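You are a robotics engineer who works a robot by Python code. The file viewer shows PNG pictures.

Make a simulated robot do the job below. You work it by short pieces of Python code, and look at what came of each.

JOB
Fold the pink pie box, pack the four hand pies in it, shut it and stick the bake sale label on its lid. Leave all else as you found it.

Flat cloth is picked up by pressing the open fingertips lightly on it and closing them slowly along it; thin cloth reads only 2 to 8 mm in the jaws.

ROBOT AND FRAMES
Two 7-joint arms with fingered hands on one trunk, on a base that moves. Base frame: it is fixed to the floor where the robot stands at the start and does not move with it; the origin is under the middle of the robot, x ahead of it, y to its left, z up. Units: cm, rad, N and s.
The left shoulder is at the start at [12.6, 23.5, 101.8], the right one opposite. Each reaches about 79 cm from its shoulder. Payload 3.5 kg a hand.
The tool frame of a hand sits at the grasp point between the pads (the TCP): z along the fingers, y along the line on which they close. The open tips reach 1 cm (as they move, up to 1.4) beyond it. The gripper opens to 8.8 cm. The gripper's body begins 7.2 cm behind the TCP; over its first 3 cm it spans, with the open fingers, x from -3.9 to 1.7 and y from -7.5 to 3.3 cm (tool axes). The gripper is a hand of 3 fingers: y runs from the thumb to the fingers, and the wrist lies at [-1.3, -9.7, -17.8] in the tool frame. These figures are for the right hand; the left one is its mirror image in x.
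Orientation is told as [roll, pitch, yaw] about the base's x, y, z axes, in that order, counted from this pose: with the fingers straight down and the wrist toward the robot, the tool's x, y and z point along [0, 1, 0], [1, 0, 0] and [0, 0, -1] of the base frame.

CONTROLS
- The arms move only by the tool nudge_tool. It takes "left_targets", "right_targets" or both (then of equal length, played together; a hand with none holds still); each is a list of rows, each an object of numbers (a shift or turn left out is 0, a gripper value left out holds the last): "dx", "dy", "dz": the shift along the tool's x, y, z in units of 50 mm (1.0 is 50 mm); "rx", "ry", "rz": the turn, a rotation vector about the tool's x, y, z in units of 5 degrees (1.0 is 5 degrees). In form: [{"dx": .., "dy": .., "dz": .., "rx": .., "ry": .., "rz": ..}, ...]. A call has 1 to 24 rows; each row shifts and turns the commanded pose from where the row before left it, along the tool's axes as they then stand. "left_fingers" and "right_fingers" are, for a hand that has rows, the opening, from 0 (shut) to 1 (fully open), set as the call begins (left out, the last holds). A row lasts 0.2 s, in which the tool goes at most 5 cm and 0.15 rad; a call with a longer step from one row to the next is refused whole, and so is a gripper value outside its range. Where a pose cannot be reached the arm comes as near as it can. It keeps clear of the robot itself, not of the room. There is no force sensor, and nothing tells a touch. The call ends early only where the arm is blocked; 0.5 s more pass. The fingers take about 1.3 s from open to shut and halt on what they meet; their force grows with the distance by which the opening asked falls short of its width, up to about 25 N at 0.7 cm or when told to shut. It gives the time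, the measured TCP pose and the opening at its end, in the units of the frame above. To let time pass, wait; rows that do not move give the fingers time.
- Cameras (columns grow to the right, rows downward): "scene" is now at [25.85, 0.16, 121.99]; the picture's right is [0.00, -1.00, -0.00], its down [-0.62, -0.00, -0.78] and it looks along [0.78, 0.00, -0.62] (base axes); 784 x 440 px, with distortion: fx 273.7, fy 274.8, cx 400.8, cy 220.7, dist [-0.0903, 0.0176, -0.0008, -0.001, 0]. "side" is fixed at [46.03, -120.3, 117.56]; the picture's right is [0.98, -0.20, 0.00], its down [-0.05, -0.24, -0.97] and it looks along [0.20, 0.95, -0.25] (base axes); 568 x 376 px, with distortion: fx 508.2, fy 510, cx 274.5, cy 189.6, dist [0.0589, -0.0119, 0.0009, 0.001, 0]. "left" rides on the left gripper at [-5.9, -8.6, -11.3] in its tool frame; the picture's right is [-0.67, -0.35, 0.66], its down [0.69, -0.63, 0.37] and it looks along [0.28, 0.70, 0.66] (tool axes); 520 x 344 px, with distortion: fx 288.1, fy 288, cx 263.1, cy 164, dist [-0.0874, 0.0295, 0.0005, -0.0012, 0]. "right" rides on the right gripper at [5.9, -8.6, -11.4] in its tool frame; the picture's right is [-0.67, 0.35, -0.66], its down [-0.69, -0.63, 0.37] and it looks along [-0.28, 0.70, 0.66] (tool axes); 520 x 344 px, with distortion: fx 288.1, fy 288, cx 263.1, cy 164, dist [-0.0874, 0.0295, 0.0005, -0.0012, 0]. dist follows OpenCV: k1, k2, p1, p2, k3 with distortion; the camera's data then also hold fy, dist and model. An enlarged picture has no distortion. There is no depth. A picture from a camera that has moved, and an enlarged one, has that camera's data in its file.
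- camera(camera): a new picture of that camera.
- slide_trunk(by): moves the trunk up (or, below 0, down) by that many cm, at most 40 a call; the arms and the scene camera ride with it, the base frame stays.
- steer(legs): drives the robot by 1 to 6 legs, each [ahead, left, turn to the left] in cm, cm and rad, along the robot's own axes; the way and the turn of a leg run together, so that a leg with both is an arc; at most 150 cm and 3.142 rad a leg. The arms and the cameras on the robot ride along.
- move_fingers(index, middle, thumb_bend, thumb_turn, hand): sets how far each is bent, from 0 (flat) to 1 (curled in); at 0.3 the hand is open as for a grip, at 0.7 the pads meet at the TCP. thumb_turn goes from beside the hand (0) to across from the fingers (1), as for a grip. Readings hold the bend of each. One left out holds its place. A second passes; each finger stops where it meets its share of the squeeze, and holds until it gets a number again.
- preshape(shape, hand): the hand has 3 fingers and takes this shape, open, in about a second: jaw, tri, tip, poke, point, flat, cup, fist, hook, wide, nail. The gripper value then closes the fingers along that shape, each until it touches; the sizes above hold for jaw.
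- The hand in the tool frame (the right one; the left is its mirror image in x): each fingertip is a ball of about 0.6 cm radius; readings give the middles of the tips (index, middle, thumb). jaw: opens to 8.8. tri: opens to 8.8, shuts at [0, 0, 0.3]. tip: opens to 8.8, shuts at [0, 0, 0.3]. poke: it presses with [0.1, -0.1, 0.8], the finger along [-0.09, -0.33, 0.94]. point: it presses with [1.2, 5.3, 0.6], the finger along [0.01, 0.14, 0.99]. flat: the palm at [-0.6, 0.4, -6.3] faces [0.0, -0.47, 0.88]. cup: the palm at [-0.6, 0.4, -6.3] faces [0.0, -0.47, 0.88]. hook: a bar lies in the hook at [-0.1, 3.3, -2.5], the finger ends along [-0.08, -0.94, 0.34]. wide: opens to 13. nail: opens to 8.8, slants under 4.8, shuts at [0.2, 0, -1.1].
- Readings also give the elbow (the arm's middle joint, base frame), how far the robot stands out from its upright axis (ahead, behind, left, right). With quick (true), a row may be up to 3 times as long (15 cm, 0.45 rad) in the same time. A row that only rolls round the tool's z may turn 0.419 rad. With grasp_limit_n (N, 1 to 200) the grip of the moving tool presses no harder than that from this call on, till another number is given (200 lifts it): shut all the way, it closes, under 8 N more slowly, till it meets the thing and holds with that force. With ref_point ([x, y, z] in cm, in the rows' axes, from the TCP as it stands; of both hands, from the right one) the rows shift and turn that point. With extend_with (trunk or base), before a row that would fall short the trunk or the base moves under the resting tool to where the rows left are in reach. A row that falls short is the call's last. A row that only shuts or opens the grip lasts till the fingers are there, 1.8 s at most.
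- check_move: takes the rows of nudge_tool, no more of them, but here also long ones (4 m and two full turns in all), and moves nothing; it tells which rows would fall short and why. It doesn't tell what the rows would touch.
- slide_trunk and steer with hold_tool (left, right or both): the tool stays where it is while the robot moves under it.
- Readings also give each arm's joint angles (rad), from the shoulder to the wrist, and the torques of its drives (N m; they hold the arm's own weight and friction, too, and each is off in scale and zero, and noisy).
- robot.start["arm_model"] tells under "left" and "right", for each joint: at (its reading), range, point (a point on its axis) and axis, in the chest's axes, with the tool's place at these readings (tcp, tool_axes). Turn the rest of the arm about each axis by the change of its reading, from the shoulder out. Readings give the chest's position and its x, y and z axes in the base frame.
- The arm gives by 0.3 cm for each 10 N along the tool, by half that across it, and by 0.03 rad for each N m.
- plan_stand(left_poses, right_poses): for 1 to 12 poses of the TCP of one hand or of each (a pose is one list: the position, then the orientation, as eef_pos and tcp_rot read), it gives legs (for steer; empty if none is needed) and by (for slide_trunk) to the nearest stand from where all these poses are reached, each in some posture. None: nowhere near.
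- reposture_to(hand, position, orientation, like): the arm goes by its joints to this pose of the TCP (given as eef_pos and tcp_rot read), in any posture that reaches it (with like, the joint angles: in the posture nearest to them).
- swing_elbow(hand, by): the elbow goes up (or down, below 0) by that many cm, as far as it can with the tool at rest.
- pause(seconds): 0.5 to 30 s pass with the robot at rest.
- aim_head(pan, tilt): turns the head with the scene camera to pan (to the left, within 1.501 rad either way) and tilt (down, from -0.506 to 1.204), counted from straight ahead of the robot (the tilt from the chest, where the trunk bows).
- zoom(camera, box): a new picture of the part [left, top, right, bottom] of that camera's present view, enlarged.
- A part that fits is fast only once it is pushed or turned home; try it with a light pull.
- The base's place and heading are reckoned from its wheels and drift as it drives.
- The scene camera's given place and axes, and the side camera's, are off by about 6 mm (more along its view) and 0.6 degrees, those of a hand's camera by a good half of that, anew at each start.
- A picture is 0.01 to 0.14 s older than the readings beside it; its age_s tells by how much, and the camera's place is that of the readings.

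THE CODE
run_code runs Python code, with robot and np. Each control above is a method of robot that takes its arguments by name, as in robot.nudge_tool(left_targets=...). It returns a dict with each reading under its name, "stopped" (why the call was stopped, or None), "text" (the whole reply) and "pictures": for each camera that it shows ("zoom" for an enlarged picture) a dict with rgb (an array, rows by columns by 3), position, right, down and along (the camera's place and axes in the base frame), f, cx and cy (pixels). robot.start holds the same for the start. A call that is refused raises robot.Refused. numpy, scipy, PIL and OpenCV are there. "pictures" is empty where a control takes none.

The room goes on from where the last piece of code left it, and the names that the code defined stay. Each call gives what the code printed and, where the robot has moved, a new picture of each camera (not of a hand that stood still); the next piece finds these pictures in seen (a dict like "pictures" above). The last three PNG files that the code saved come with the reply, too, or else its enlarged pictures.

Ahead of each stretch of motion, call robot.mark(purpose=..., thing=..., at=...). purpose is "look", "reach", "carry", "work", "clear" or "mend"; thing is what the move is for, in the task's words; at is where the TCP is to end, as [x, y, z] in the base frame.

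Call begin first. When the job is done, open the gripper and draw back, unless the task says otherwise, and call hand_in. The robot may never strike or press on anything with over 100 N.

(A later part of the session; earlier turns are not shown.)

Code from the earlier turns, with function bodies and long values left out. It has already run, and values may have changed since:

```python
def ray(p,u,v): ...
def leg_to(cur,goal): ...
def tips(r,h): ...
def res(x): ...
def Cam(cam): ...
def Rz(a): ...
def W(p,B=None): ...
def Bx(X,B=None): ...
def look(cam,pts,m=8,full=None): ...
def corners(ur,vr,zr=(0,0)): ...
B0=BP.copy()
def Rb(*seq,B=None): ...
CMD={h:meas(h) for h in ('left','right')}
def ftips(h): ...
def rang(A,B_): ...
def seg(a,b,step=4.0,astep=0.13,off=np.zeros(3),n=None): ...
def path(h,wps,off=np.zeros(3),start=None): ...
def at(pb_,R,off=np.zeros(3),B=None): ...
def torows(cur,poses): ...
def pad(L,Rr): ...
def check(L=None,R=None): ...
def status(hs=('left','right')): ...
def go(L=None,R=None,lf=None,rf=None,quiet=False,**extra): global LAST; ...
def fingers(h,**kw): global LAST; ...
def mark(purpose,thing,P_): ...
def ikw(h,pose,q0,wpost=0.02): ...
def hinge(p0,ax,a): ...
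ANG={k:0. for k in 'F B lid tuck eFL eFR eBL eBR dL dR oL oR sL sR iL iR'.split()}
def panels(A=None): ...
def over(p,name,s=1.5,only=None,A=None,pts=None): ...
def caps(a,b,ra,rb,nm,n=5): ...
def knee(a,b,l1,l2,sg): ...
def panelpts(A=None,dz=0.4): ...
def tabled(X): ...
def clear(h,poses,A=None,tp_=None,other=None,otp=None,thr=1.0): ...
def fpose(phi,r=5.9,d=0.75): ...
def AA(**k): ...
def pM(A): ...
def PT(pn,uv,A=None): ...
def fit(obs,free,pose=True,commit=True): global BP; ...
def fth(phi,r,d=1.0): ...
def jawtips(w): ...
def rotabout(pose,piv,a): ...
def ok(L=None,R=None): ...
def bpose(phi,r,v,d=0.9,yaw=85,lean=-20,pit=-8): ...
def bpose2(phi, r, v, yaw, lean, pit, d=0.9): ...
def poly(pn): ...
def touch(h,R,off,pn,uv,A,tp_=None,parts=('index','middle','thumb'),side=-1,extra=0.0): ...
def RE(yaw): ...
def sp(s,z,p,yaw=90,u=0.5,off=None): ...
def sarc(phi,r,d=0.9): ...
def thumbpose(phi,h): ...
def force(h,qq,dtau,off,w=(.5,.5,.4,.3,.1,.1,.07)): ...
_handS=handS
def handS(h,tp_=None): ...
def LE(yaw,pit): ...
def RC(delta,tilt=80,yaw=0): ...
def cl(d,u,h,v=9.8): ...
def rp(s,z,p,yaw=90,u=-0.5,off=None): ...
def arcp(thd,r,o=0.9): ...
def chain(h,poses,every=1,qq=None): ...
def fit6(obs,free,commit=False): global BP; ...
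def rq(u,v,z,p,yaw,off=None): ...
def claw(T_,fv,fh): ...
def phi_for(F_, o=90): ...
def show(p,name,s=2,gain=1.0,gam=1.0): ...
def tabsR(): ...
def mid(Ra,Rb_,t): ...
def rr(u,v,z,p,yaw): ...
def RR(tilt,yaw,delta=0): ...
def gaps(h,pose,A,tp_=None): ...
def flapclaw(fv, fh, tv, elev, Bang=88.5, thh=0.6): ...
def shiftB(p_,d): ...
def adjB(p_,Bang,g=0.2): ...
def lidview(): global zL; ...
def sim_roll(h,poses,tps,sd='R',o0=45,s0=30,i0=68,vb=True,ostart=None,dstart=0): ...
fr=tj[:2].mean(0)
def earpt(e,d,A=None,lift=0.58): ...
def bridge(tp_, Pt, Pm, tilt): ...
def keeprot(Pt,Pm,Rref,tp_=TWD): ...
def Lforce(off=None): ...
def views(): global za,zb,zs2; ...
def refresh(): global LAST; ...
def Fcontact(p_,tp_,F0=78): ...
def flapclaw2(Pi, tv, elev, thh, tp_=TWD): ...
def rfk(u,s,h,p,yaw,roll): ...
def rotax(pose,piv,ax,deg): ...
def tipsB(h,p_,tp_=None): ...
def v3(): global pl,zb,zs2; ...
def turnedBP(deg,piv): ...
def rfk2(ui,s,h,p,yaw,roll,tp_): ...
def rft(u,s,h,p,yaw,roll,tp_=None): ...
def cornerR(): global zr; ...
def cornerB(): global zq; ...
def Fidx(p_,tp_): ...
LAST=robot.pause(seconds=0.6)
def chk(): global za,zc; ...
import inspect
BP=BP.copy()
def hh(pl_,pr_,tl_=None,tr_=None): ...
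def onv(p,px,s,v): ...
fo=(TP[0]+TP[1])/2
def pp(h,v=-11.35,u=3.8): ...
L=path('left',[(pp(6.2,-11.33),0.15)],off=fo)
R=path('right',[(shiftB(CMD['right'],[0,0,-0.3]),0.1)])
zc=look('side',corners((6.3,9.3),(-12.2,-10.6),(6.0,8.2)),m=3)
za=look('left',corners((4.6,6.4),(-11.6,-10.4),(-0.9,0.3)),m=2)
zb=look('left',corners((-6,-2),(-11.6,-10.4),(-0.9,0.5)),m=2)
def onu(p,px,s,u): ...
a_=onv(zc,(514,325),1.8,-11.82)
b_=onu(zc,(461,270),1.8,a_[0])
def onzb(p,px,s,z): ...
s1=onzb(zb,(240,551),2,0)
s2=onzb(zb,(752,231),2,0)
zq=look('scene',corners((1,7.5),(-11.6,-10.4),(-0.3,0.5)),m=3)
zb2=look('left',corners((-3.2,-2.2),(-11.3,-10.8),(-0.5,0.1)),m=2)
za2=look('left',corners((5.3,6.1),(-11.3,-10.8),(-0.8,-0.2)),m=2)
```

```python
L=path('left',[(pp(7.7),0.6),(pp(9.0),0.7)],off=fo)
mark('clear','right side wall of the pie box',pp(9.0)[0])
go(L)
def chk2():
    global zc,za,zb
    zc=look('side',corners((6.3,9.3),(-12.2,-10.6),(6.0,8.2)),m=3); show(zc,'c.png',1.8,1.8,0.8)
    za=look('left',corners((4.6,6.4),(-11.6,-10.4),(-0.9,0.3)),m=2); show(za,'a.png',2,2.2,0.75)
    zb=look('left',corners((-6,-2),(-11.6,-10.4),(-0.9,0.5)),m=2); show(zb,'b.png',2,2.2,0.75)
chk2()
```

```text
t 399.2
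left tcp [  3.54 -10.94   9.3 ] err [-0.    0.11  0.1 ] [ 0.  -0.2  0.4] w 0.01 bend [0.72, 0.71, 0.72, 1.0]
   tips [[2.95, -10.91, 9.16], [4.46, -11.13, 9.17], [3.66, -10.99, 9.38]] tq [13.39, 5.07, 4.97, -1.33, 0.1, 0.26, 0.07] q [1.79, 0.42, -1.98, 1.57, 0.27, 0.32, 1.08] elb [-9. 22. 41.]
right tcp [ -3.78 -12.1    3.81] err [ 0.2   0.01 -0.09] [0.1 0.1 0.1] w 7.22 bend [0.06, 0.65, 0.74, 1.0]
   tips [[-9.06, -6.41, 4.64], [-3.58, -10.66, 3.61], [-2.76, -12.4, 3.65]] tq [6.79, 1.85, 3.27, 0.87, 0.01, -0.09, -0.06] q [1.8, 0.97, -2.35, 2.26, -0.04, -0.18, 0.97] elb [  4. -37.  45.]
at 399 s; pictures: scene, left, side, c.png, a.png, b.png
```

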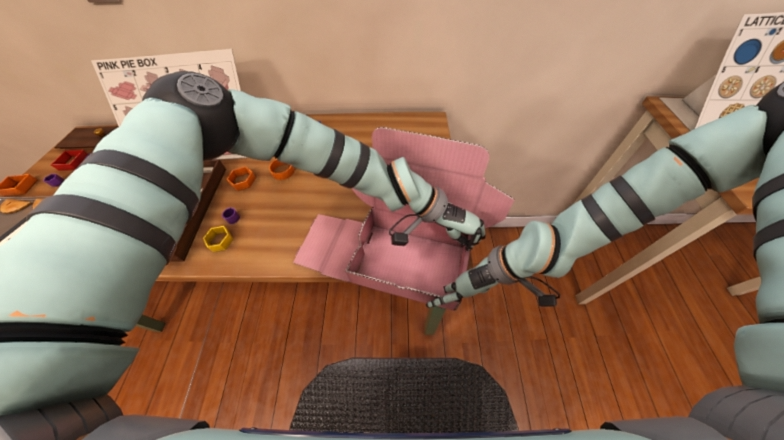

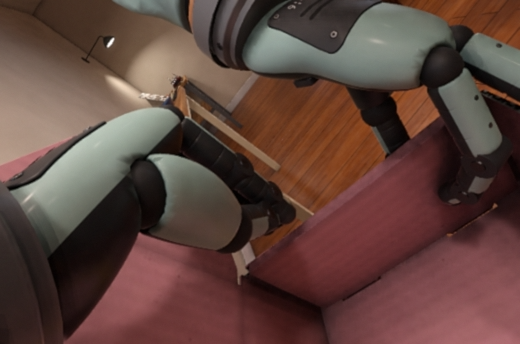

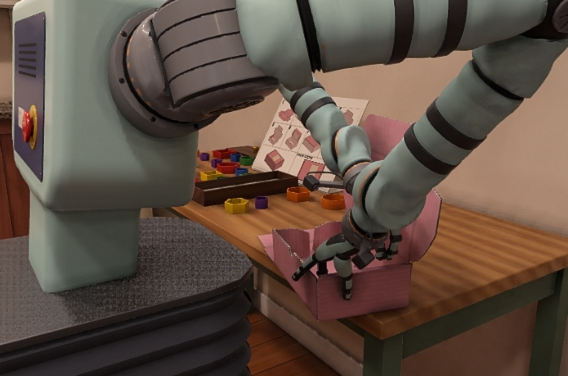

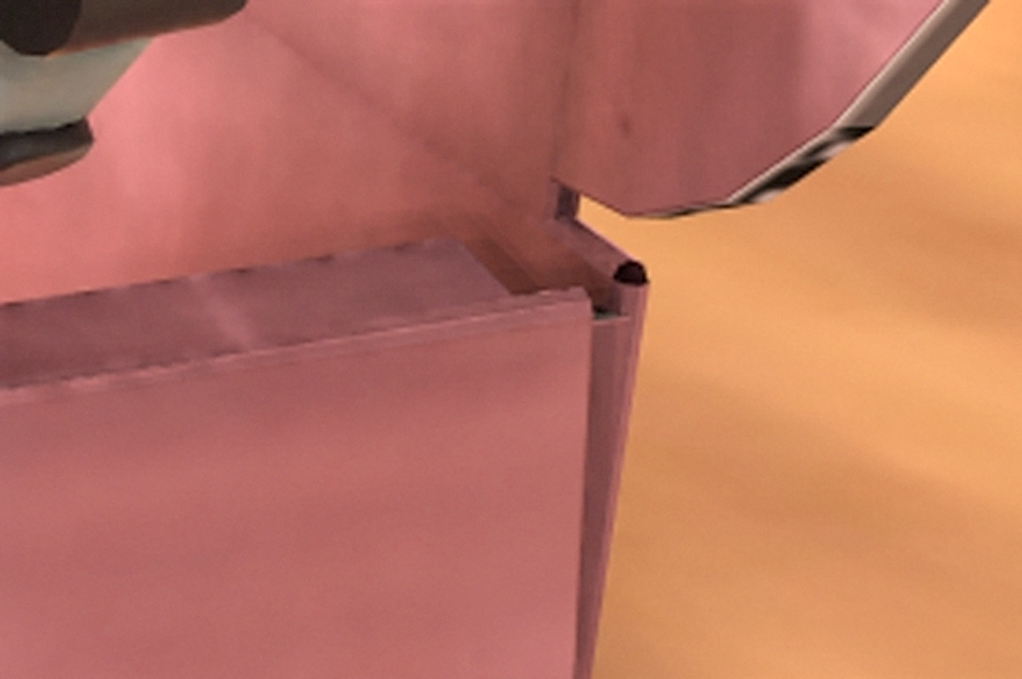

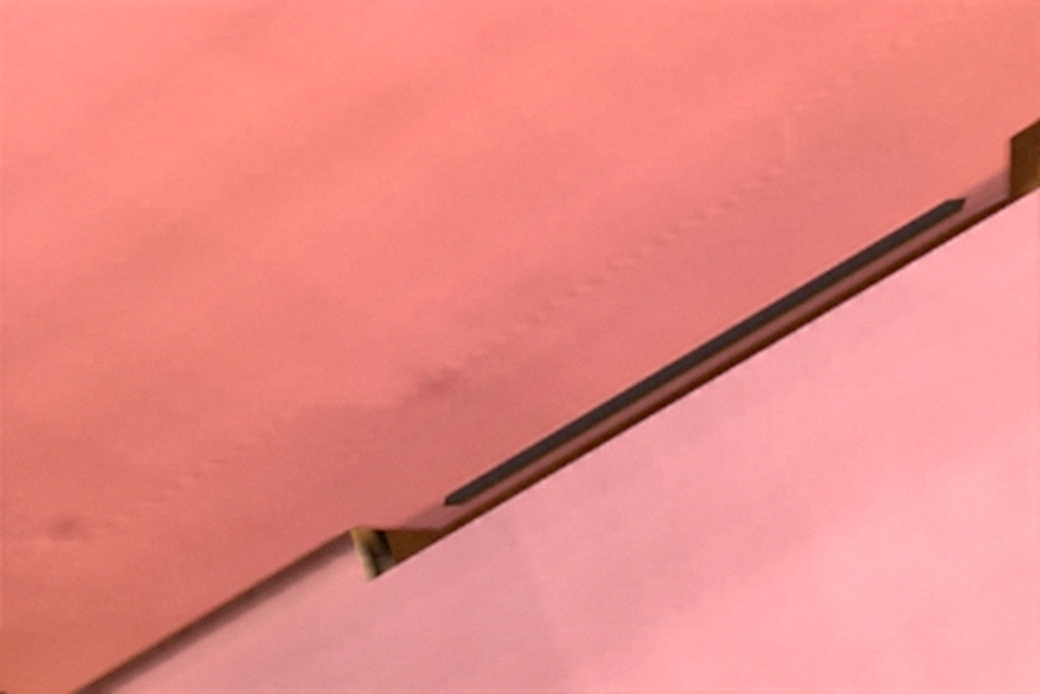

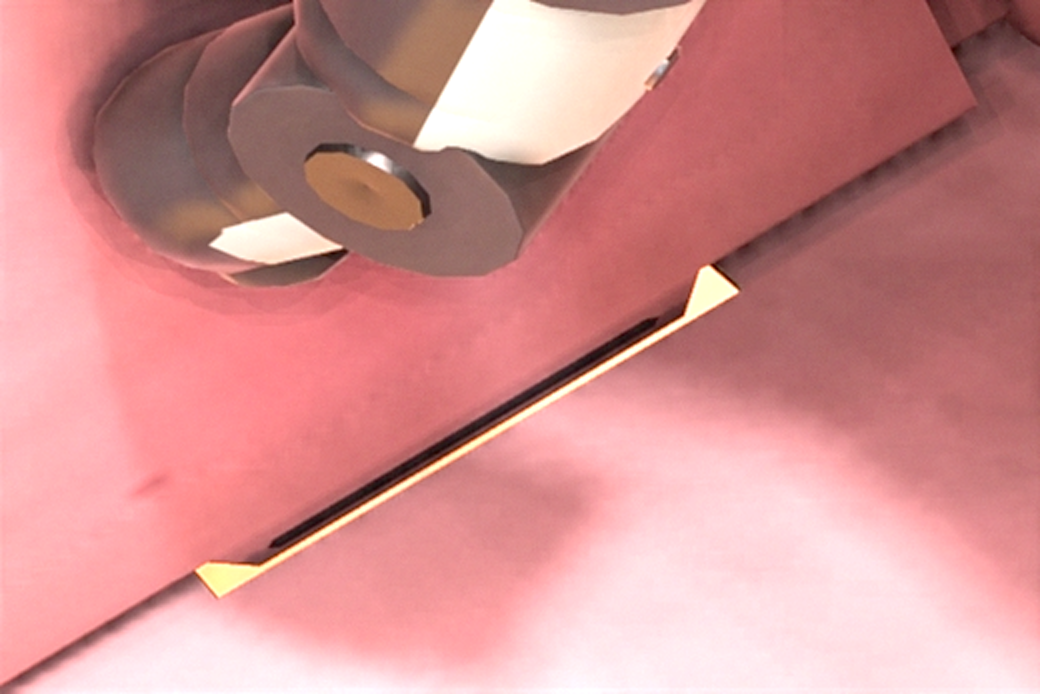

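```python
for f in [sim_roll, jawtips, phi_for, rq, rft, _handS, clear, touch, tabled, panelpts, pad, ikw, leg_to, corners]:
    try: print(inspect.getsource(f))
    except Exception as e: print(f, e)
print(fr, jawtips(5.0))
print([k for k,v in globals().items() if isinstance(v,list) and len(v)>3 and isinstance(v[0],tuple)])
```

```text
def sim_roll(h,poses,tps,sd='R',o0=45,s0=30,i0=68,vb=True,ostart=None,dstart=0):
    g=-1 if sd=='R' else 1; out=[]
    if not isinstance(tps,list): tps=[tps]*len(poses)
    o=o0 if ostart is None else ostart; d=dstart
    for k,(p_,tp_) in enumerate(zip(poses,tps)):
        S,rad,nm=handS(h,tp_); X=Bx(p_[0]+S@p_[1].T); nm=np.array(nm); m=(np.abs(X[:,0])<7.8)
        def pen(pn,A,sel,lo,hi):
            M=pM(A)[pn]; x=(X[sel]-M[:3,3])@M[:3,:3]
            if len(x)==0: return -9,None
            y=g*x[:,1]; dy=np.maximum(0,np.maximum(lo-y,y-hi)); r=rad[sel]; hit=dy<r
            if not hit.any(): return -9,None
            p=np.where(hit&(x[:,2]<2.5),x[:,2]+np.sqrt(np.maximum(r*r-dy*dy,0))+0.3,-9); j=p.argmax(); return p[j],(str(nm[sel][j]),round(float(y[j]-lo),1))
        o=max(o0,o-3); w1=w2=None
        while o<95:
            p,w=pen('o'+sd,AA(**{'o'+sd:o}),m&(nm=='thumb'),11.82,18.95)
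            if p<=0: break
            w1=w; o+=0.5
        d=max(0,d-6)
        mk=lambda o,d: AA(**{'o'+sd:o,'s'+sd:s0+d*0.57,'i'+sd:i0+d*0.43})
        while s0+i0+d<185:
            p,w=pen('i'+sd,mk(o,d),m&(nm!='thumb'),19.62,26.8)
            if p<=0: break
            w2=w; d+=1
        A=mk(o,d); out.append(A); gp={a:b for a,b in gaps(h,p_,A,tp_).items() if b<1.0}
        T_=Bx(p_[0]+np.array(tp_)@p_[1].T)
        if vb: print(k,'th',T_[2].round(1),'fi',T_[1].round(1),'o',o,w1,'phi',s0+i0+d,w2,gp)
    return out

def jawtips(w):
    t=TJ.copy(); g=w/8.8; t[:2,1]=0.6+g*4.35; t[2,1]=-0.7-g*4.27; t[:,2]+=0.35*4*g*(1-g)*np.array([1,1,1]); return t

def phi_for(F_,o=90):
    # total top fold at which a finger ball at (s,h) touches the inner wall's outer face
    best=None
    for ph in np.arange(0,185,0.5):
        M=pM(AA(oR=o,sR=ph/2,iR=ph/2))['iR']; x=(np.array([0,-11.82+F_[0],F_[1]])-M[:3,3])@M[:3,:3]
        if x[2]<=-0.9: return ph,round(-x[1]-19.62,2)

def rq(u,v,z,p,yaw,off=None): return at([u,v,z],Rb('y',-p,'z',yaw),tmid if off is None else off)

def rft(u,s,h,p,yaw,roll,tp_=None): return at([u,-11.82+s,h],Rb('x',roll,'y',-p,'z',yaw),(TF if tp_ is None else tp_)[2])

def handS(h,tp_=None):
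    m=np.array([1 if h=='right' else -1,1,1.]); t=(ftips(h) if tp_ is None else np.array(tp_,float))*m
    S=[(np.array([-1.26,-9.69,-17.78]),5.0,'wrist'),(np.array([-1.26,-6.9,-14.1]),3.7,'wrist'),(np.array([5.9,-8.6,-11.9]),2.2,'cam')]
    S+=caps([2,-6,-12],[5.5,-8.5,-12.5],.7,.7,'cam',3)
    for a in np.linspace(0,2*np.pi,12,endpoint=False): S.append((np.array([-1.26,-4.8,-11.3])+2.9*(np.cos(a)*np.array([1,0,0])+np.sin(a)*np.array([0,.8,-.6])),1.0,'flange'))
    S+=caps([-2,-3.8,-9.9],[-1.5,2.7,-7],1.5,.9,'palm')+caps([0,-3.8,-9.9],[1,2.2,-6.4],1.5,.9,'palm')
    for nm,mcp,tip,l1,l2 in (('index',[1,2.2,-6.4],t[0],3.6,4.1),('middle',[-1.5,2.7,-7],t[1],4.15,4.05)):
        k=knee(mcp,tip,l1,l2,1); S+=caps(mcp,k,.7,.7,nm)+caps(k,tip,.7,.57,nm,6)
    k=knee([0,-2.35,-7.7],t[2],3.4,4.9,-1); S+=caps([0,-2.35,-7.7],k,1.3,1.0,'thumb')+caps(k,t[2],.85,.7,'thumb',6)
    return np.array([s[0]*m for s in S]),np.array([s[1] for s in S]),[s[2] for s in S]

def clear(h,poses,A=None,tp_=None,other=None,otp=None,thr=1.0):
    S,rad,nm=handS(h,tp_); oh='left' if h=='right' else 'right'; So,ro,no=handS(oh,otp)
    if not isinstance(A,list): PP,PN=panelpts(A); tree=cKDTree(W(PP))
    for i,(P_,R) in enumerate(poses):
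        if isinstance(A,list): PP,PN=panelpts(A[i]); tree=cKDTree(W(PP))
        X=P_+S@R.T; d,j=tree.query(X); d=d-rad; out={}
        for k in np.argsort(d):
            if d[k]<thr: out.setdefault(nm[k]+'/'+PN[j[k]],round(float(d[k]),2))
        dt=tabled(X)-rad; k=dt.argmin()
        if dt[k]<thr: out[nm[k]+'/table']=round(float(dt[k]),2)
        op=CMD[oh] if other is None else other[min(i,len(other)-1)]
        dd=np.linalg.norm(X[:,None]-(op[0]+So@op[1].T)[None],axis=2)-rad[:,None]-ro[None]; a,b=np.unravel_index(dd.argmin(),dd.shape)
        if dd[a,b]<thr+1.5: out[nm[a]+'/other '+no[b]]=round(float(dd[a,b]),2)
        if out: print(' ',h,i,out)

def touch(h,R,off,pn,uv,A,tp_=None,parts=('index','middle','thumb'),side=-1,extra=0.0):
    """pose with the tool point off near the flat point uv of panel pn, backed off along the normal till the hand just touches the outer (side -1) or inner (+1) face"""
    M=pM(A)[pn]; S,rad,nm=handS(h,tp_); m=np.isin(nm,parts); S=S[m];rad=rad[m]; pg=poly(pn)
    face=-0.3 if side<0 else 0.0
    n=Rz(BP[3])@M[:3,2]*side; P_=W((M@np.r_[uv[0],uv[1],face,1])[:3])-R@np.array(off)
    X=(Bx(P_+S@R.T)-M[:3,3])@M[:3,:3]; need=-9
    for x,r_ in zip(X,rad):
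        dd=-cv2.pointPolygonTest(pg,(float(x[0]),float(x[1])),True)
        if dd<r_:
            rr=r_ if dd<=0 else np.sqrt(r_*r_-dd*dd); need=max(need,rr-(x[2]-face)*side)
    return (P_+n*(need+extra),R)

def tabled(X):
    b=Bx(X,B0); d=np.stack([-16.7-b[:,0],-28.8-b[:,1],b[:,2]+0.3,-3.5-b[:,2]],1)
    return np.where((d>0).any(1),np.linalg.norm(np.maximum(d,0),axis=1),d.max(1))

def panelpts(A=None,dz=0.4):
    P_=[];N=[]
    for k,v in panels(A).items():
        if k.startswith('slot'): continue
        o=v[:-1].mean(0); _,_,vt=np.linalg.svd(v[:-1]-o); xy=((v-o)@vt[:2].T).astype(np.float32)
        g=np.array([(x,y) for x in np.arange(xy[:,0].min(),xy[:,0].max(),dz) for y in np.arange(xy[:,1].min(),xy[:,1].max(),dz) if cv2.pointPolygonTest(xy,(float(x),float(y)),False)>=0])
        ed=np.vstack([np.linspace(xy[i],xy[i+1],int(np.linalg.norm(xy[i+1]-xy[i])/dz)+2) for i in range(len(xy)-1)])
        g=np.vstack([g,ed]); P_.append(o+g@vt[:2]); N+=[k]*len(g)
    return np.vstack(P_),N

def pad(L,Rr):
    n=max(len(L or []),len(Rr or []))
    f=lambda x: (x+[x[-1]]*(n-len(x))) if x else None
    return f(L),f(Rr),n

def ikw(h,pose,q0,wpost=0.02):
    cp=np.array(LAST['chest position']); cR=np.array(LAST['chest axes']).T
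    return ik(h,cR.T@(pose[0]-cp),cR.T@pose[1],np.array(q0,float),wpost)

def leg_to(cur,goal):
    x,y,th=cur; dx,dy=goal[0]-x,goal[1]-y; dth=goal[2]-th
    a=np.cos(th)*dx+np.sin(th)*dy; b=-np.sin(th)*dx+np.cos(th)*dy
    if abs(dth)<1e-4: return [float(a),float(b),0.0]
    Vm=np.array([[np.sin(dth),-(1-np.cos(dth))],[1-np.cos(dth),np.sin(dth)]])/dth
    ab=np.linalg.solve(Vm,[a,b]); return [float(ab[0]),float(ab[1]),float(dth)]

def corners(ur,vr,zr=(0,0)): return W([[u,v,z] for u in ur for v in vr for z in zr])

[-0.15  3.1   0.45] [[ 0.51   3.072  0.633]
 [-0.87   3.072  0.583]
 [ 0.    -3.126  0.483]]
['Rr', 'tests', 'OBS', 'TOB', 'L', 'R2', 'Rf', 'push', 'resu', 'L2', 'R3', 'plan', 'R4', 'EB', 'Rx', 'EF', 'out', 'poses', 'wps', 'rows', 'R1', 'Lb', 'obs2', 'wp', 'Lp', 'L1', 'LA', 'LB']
at 399 s; pictures: none, as the robot has not moved
```

```python
ANG.update(F=86,B=84.4,oR=90,sR=82,iR=98)
BP=BP.copy(); BP[:3]+=Rz(BP[3])@np.array([0.08,0,0]); BP[3]+=np.radians(0.7)
BPa=BP.copy()
BP1=np.r_[W([-11.5,-13,0],B0),B0[3]+np.radians(13)]
def lerpB(a,b,f): return a+(b-a)*f
def carry(pose,Ba,Bb): return (W(Bx(pose[0],Ba),Bb),Rz(Bb[3]-Ba[3])@pose[1])
r0=shiftB(CMD['right'],[0,0,0.25])
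nR=14; fs_=[0,0,0]+list((1-np.cos(np.pi*np.arange(1,nR+1)/nR))/2)
BS=[lerpB(BPa,BP1,f) for f in fs_]
R=[carry(r0,BPa,b) for b in BS]
TJ5=jawtips(5.0)*[-1,1,1]; fl=(TJ5[0]+TJ5[1])/2
def lp(s,z,p,u=-3,off=None,B=None,yaw=-90): return at([u,11.82-s,z],Rb('y',-p,'z',yaw,B=B),fl if off is None else off,B)
TPl=ftips('left')
wa=at([-1,-2,12.5],Rb('y',-25,'z',-80))
wb=at([-5.5,12,12.5],Rb('y',-35,'z',-85,B=BP1),B=BP1)
wc=at([-4,27,7],Rb('y',-44,'z',-90,B=BP1),B=BP1)
wd=lp(-18.5,1.5,48,B=BP1)
L=path('left',[(wa,3),(wb,3.8),(wc,3.8),(wd,3)])
print(len(L),len(R))
L,R,n=pad(L,R); BS=BS+[BS[-1]]*(n-len(BS))
for i in range(n):
    BP=BS[i]; print(i,Bx(L[i][0],B0).round(1),gaps('left',L[i],ANG,TPl),hh(L[i],R[i],TPl)[0],{k:v for k,v in gaps('right',R[i],ANG).items() if 'table' in k})
BP=BPa
ok(L,R); chain('right',R,4); chain('left',L,3)
```

```text
17 17
0 [-14.2 -23.3  10. ] {} 3.95 {}
1 [-14.5 -20.8  10.8] {} 4.85 {}
2 [-14.9 -18.3  11.7] {} 6.02 {}
3 [-15.2 -15.8  12.5] {} 7.27 {}
4 [-16.3 -12.5  12.5] {} 9.02 {}
5 [-17.4  -9.2  12.5] {} 11.59 {}
6 [-18.5  -5.9  12.5] {} 13.93 {}
7 [-19.6  -2.5  12.5] {} 16.7 {}
8 [-19.9   0.4  11.4] {} 19.35 {}
9 [-20.3   3.4  10.3] {} 22.29 {}
10 [-20.7   6.4   9.2] {} 25.42 {}
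11 [-21.1   9.4   8.1] {} 28.64 {}
12 [-21.5  12.4   7. ] {} 31.87 {}
13 [-21.6  13.9   5.2] {} 33.54 {}
14 [-21.7  15.3   3.3] {} 35.24 {}
15 [-21.9  16.8   1.5] {} 36.92 {}
16 [-22.   18.3  -0.4] {} 38.54 {}
check n=17: every row is in reach
0 [ 1.81  0.96 -2.35  2.25 -0.03 -0.18  0.98] 0.0 0.0
4 [ 1.82  0.95 -2.36  2.23 -0.05 -0.13  0.96] 0.0 0.0
8 [ 1.85  0.93 -2.36  2.08 -0.18  0.16  0.83] 0.0 0.0
12 [ 1.84  0.87 -2.33  1.86 -0.32  0.51  0.64] 0.0 0.0
16 [ 1.83  0.83 -2.31  1.75 -0.38  0.66  0.55] 0.0 0.0
0 [ 1.75  0.52 -1.96  1.65  0.25  0.32  1.04] 0.0 0.0
3 [ 1.65  0.84 -1.9   1.9   0.23  0.31  0.94] 0.0 0.0
6 [ 1.04  1.28 -1.46  2.27  0.24  0.05  0.81] 0.0 0.0
9 [ 0.54  1.48 -1.14  2.2   0.13  0.44  0.56] 0.0 0.0
12 [ 0.41  1.53 -1.15  1.9  -0.05  1.01  0.33] 0.0 0.0
15 [ 0.36  1.38 -1.18  1.58 -0.19  1.31  0.19] 0.0 0.0
16 [ 0.35  1.32 -1.19  1.45 -0.24  1.42  0.14] 0.0 0.0
at 399 s; pictures: scene, side
```

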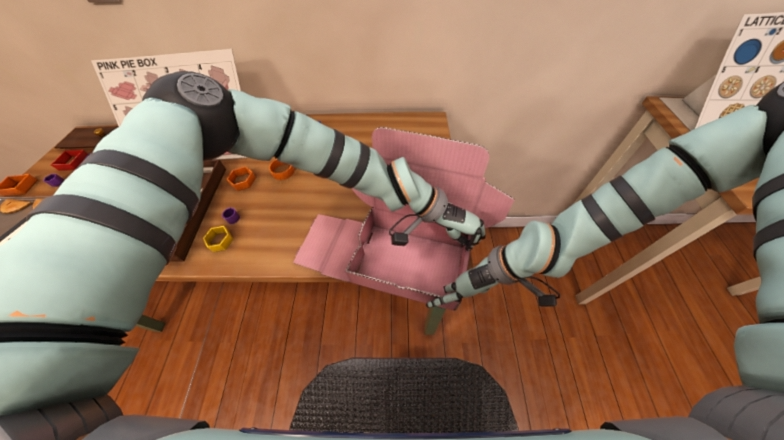

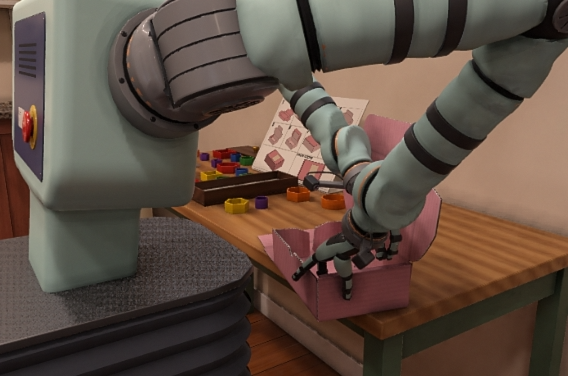

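```python
mark('carry','pie box',R[-1][0])
go(L,R,quiet=True)
BP=BP1.copy(); status()
zb=look('scene',corners((-10,11),(-13,28),(0,9)),m=6); over(zb,'a.png',1.6,pts=tips(LAST,'right'))
pl=Cam('left'); over(pl,'b.png',2,pts=tips(LAST,'left'))
zs2=look('side',corners((-10,11),(-13,-10),(0,8)),m=6); over(zs2,'c.png',2,only=['F','B','iR','oR'],pts=tips(LAST,'right'))
```

```text
left tcp [-3.25 32.85 -0.05] err [-0.07  0.02  0.33] [ 0.  -0.1  0. ] w 0.01 bend [0.74, 0.71, 0.76, 1.0]
   tips [[-3.65, 33.32, -0.51], [-2.15, 32.51, -0.08], [-2.98, 32.66, 0.31]] tq [4.27, 11.22, 3.49, 0.7, 0.3, 0.42, 0.12] q [0.31, 1.34, -1.14, 1.5, -0.25, 1.39, 0.16] elb [-17.  59.  29.]
right tcp [ -4.16 -12.07   4.08] err [ 0.05 -0.01 -0.07] [ 0.  -0.2 -0.2] w 7.22 bend [0.06, 0.65, 0.74, 1.0]
   tips [[-9.34, -6.29, 4.88], [-3.93, -10.64, 3.88], [-3.14, -12.39, 3.92]] tq [8.9, 3.08, 3.05, -0.14, 0.01, 0.26, -0.07] q [1.83, 0.85, -2.31, 1.77, -0.38, 0.64, 0.55] elb [-16. -32.  45.]
at 404 s; pictures: scene, right, left, side, a.png, b.png, c.png
```

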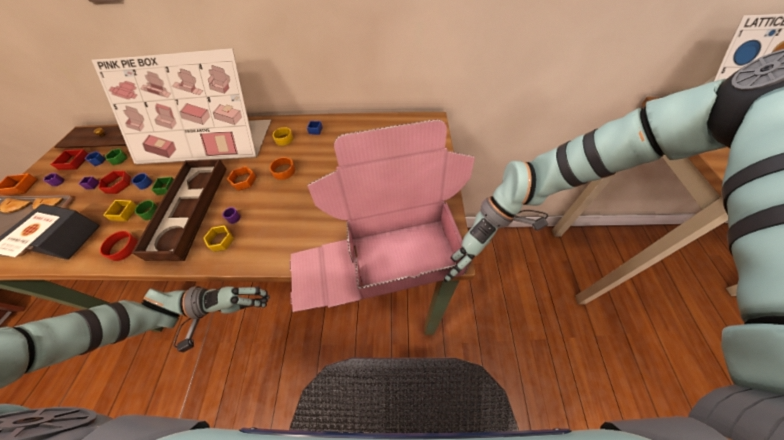

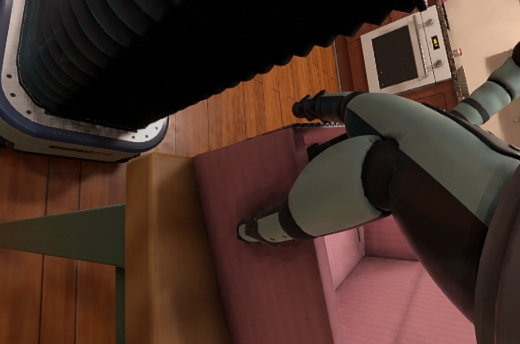

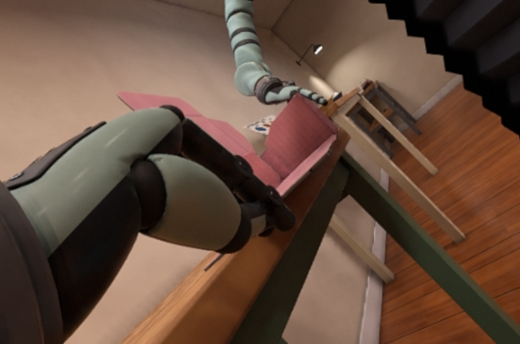

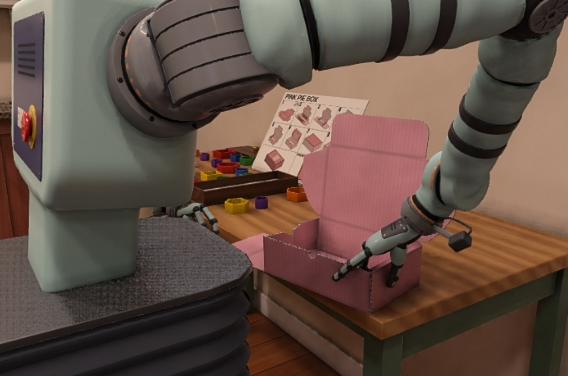

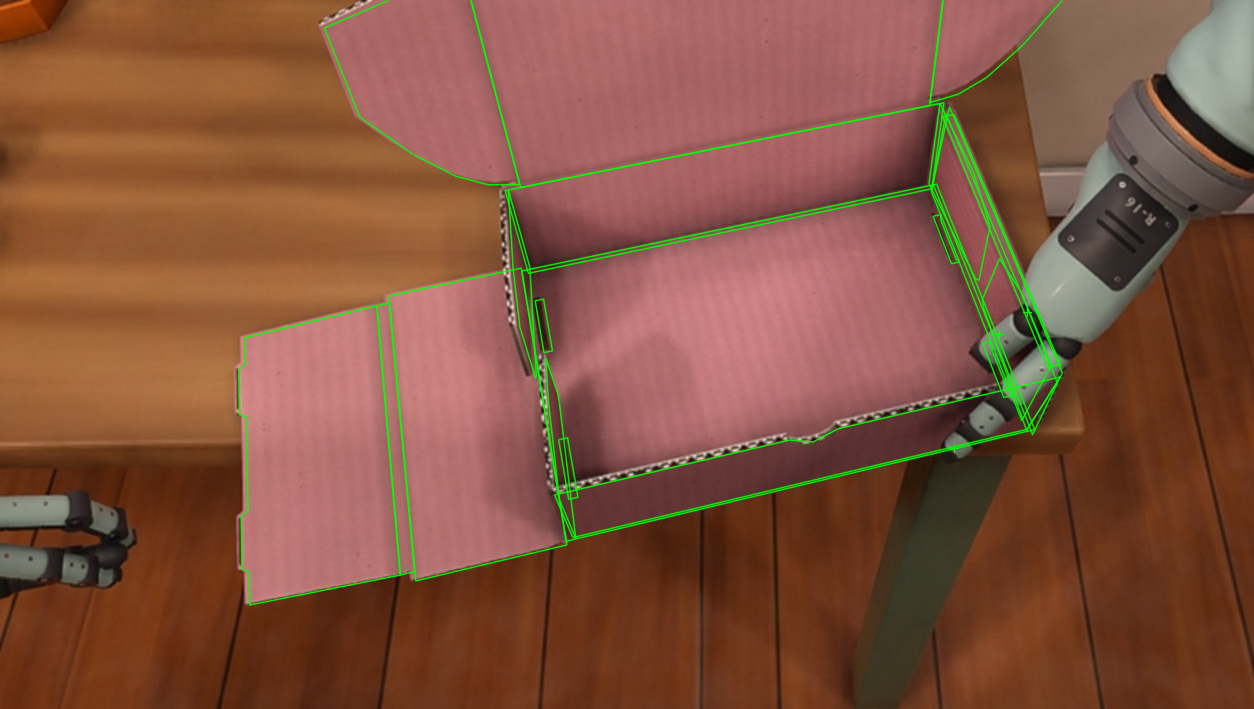

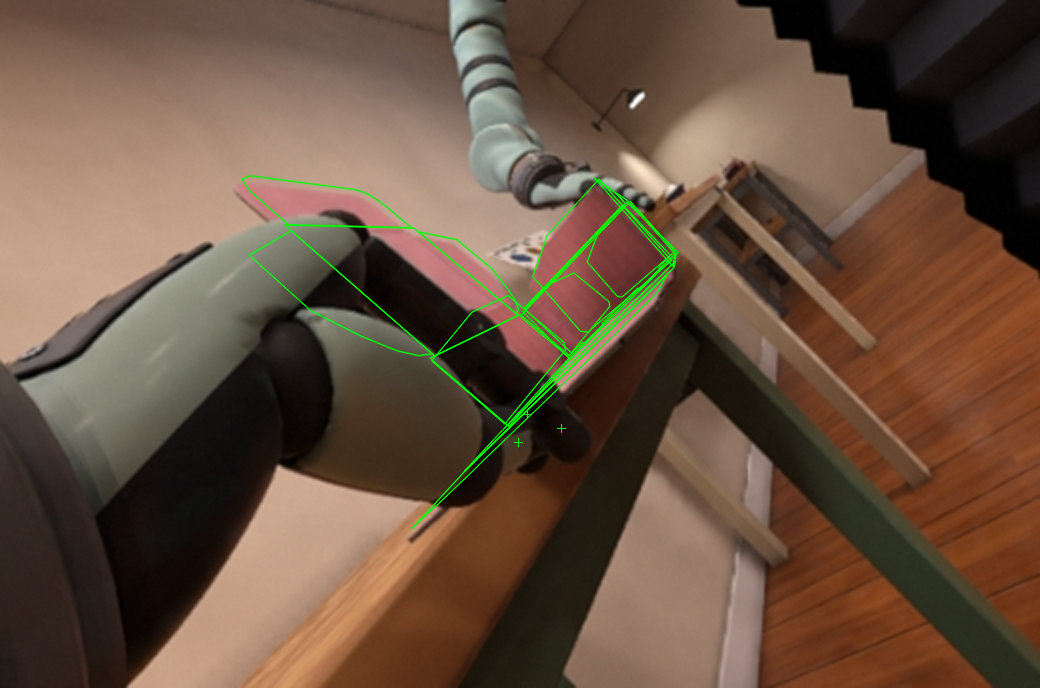

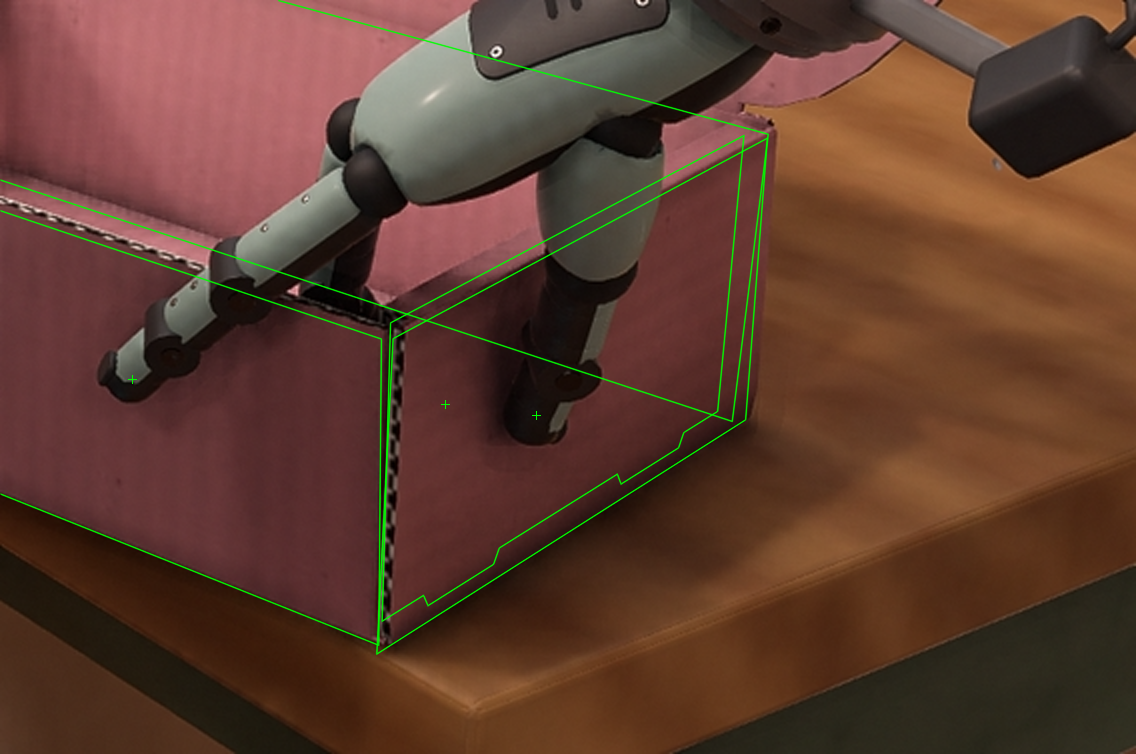

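```python
mark('clear','right side wall of the pie box',CMD['right'][0])
fingers('right',middle=0.59,thumb_bend=0.68)
status(('right',))
zq=look('scene',corners((-8,8),(-12.5,-9.5),(0,7.5)),m=3); show(zq,'a.png',1.6,1.5,0.85)
cornerR()
zc=look('side',corners((-9.2,-4.8),(-12.2,-10.6),(5.6,7.8)),m=4); show(zc,'c.png',1.6,1.8,0.8)
```

```text
right [0.05, 0.59, 0.68, 1.0] [[0.97, 7.53, -1.53], [-0.88, 1.85, 0.42], [-0.79, -1.05, 0.27]] None
right tcp [ -4.16 -12.1    4.05] err [ 0.05 -0.03 -0.1 ] [ 0.  -0.2 -0.2] w 7.5 bend [0.05, 0.59, 0.68, 1.0]
   tips [[-9.41, -6.46, 4.89], [-4.37, -10.03, 3.76], [-2.89, -12.52, 4.04]] tq [9.31, 2.6, 3.63, -0.96, 0.18, 0.29, -0.08] q [1.83, 0.85, -2.31, 1.77, -0.38, 0.64, 0.55] elb [-16. -32.  45.]
at 405 s; pictures: scene, side, a.png, b.png, c.png
```

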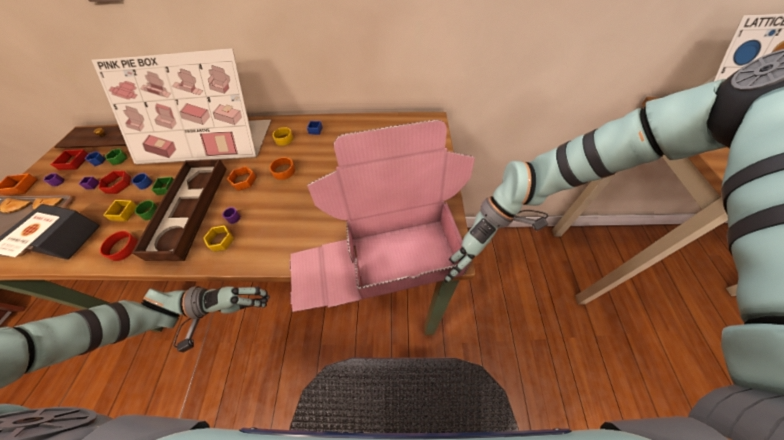

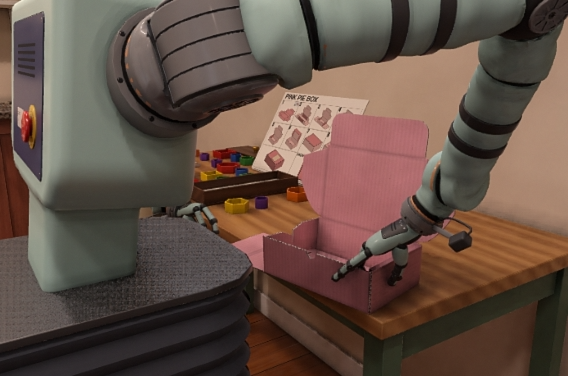

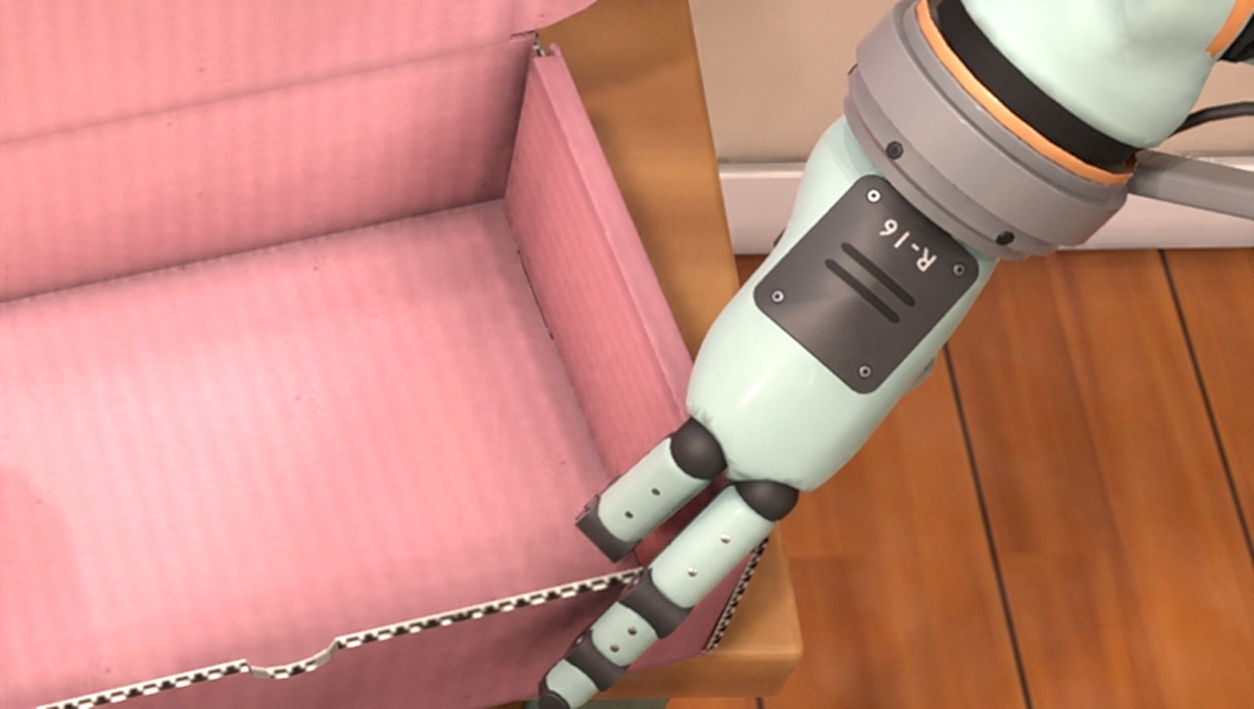

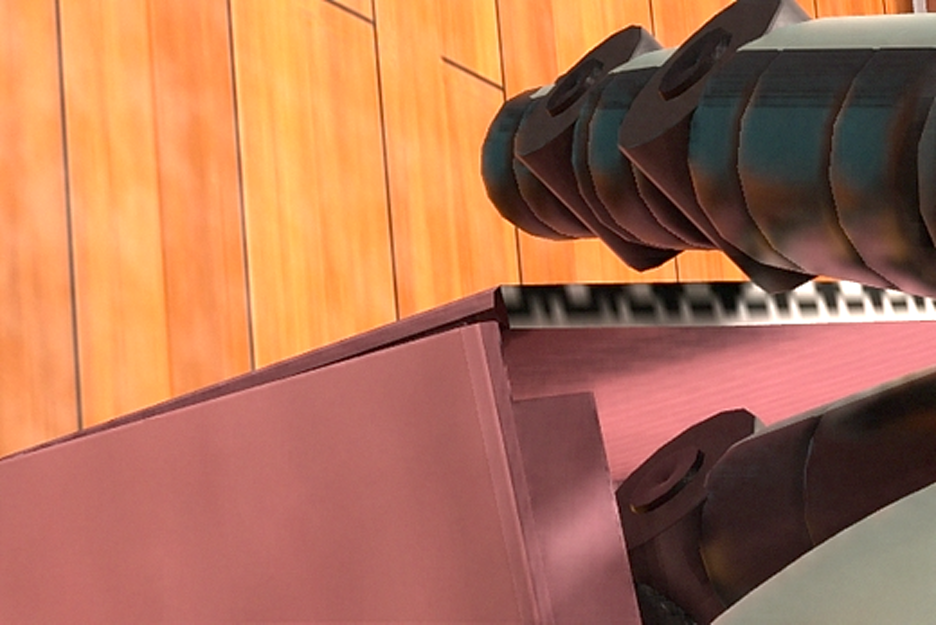

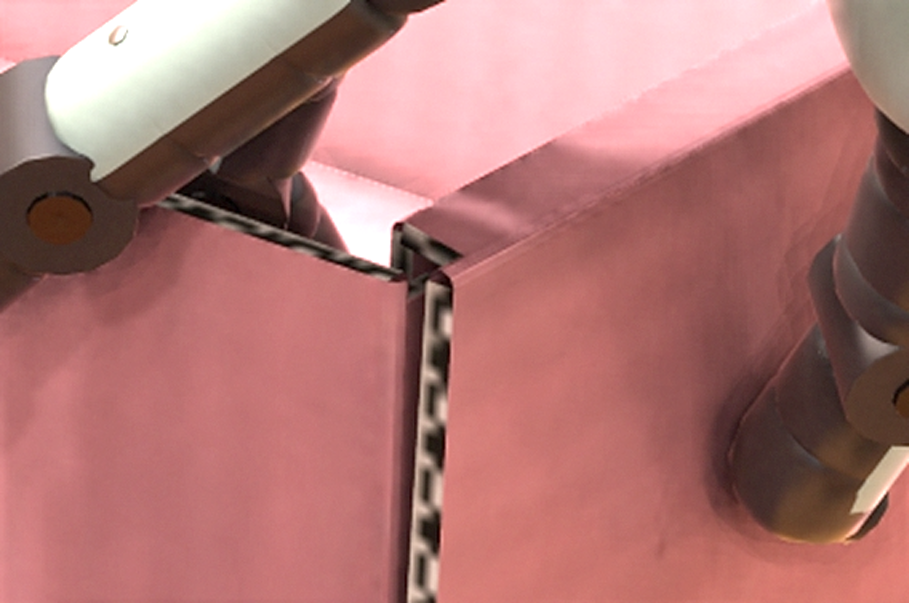

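```python
zq=look('scene',corners((1.5,6.5),(-11.3,-10.6),(0,0.3)),m=2); show(zq,'a.png',1.6,1.9,0.8)
TR=ftips('right'); TSR=np.array([[0.5,0.3,0.28],[-0.93,0.26,0.3],[-0.08,-0.69,0.21]]); fsr=np.array([-0.15,0.05,0.28])
c0=CMD['right']
ra=shiftB(c0,[0,0.1,4.8])
for yaw in (78,90,100):
  for tilt in (10,20):
    RF=Rb('y',-tilt,'z',yaw); pf=at([0.5,-3.5,0.6],RF,fsr)
    print(yaw,tilt,gaps('right',pf,ANG,TSR),hh(lp(7,8.5,30),pf,TJ5,TSR),hh(lp(5,4.5,3),pf,TJ5,TSR))
    chain('right',[pf])
print(Bx(W([0.5,-3.5,0]),B0))
```

```text
78 10 {'thumb/base': -0.15, 'middle/base': 0.06, 'index/base': 0.09, 'flange/oR': 1.16, 'flange/iR': 1.31, 'thumb/table': 0.14, 'middle/table': 0.35, 'index/table': 0.37} (5.99, 'middle', 'palm') (6.61, 'middle', 'palm')
0 [ 1.6   0.72 -2.11  1.62  0.11  0.34  1.  ] 0.0 0.0
78 20 {'thumb/base': -0.28, 'middle/base': 0.1, 'index/base': 0.14, 'palm/iR': 0.35, 'flange/sR': 0.58, 'flange/oR': 0.75, 'cam/oR': 1.15, 'palm/sR': 1.39, 'thumb/sR': 1.51, 'thumb/table': 0.01, 'middle/table': 0.38, 'index/table': 0.42} (6.73, 'middle', 'index') (7.12, 'middle', 'index')
0 [ 1.44  0.79 -1.97  1.57  0.12  0.48  0.8 ] 0.0 0.0
90 10 {'thumb/base': -0.15, 'middle/base': 0.06, 'index/base': 0.1, 'flange/oR': 1.15, 'flange/iR': 1.36, 'thumb/table': 0.14, 'middle/table': 0.35, 'index/table': 0.37} (6.15, 'middle', 'palm') (6.68, 'middle', 'index')
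0 [ 1.64  0.65 -2.16  1.49 -0.02  0.6   0.9 ] 0.0 0.0
90 20 {'thumb/base': -0.28, 'middle/base': 0.1, 'index/base': 0.14, 'palm/iR': 0.42, 'flange/sR': 0.82, 'flange/oR': 0.99, 'thumb/sR': 1.38, 'palm/sR': 1.42, 'thumb/table': 0.01, 'middle/table': 0.38, 'index/table': 0.42} (6.78, 'middle', 'index') (7.19, 'middle', 'index')
0 [ 1.5   0.7  -2.06  1.42 -0.01  0.77  0.72] 0.0 0.0
100 10 {'wrist/dR': -0.16, 'thumb/base': -0.13, 'middle/base': 0.07, 'index/base': 0.09, 'flange/iR': 1.08, 'thumb/table': 0.14, 'middle/table': 0.35, 'index/table': 0.37} (6.3, 'middle', 'index') (6.79, 'middle', 'index')
0 [ 1.65  0.59 -2.18  1.38 -0.14  0.8   0.81] 0.0 0.0
100 20 {'wrist/dR': -0.64, 'thumb/base': -0.25, 'middle/base': 0.11, 'index/base': 0.13, 'flange/sR': 0.35, 'palm/iR': 0.45, 'flange/oR': 0.67, 'palm/sR': 1.43, 'thumb/sR': 1.43, 'flange/dR': 1.46, 'thumb/table': 0.01, 'middle/table': 0.38, 'index/table': 0.42} (6.87, 'middle', 'index') (7.31, 'middle', 'index')
0 [ 1.53  0.61 -2.1   1.28 -0.13  1.    0.64] 0.0 0.0
[-10.225 -16.298   0.   ]
at 405 s; pictures: a.png
```

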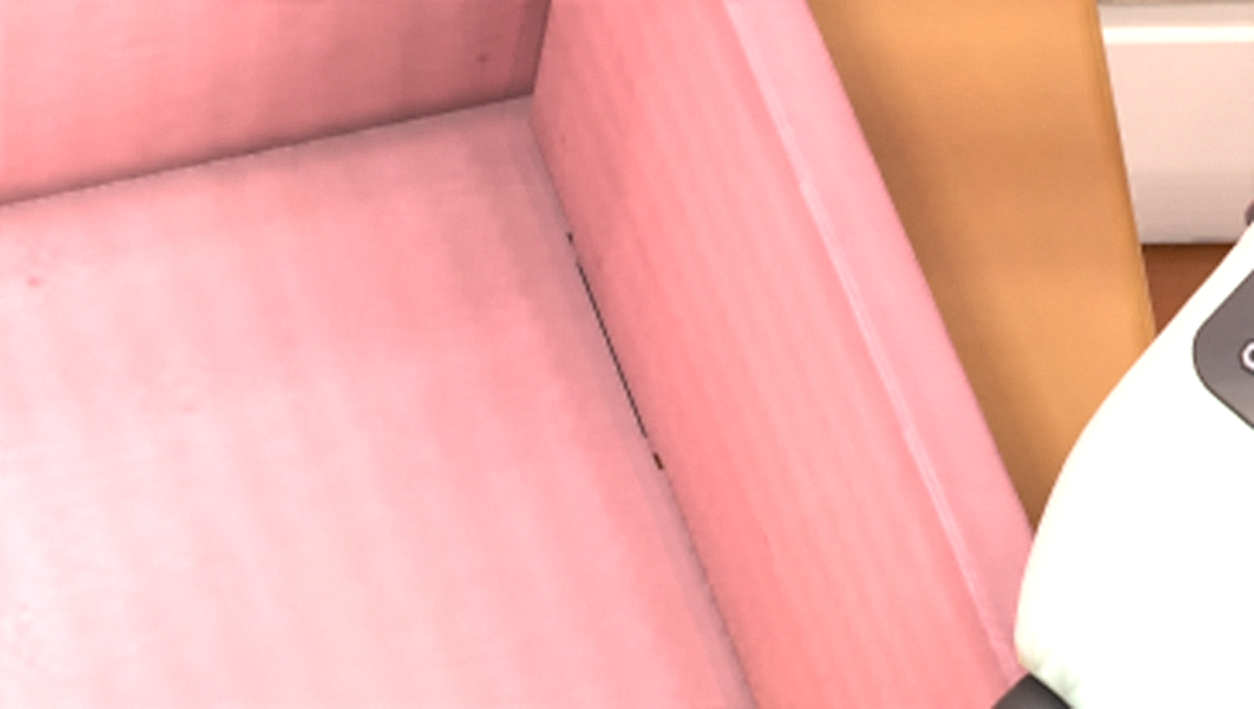

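```python
print(Bx(pl['position']))
za=look('left',corners((-7,-1),(25.5,27.5),(-1,0.3)),m=6); show(za,'a.png',2,2.2,0.75)
zb=look('scene',corners((-6,-2),(25.8,27.2),(-0.3,0)),m=2); show(zb,'b.png',1.5,1.5,0.85)
zc=look('scene',corners((-6,6),(10.3,12),(0,0)),m=2); show(zc,'c.png',1.5,1.8,0.8)
```

```text
[-9.004 46.973  0.816]
at 405 s; pictures: a.png, b.png, c.png
```

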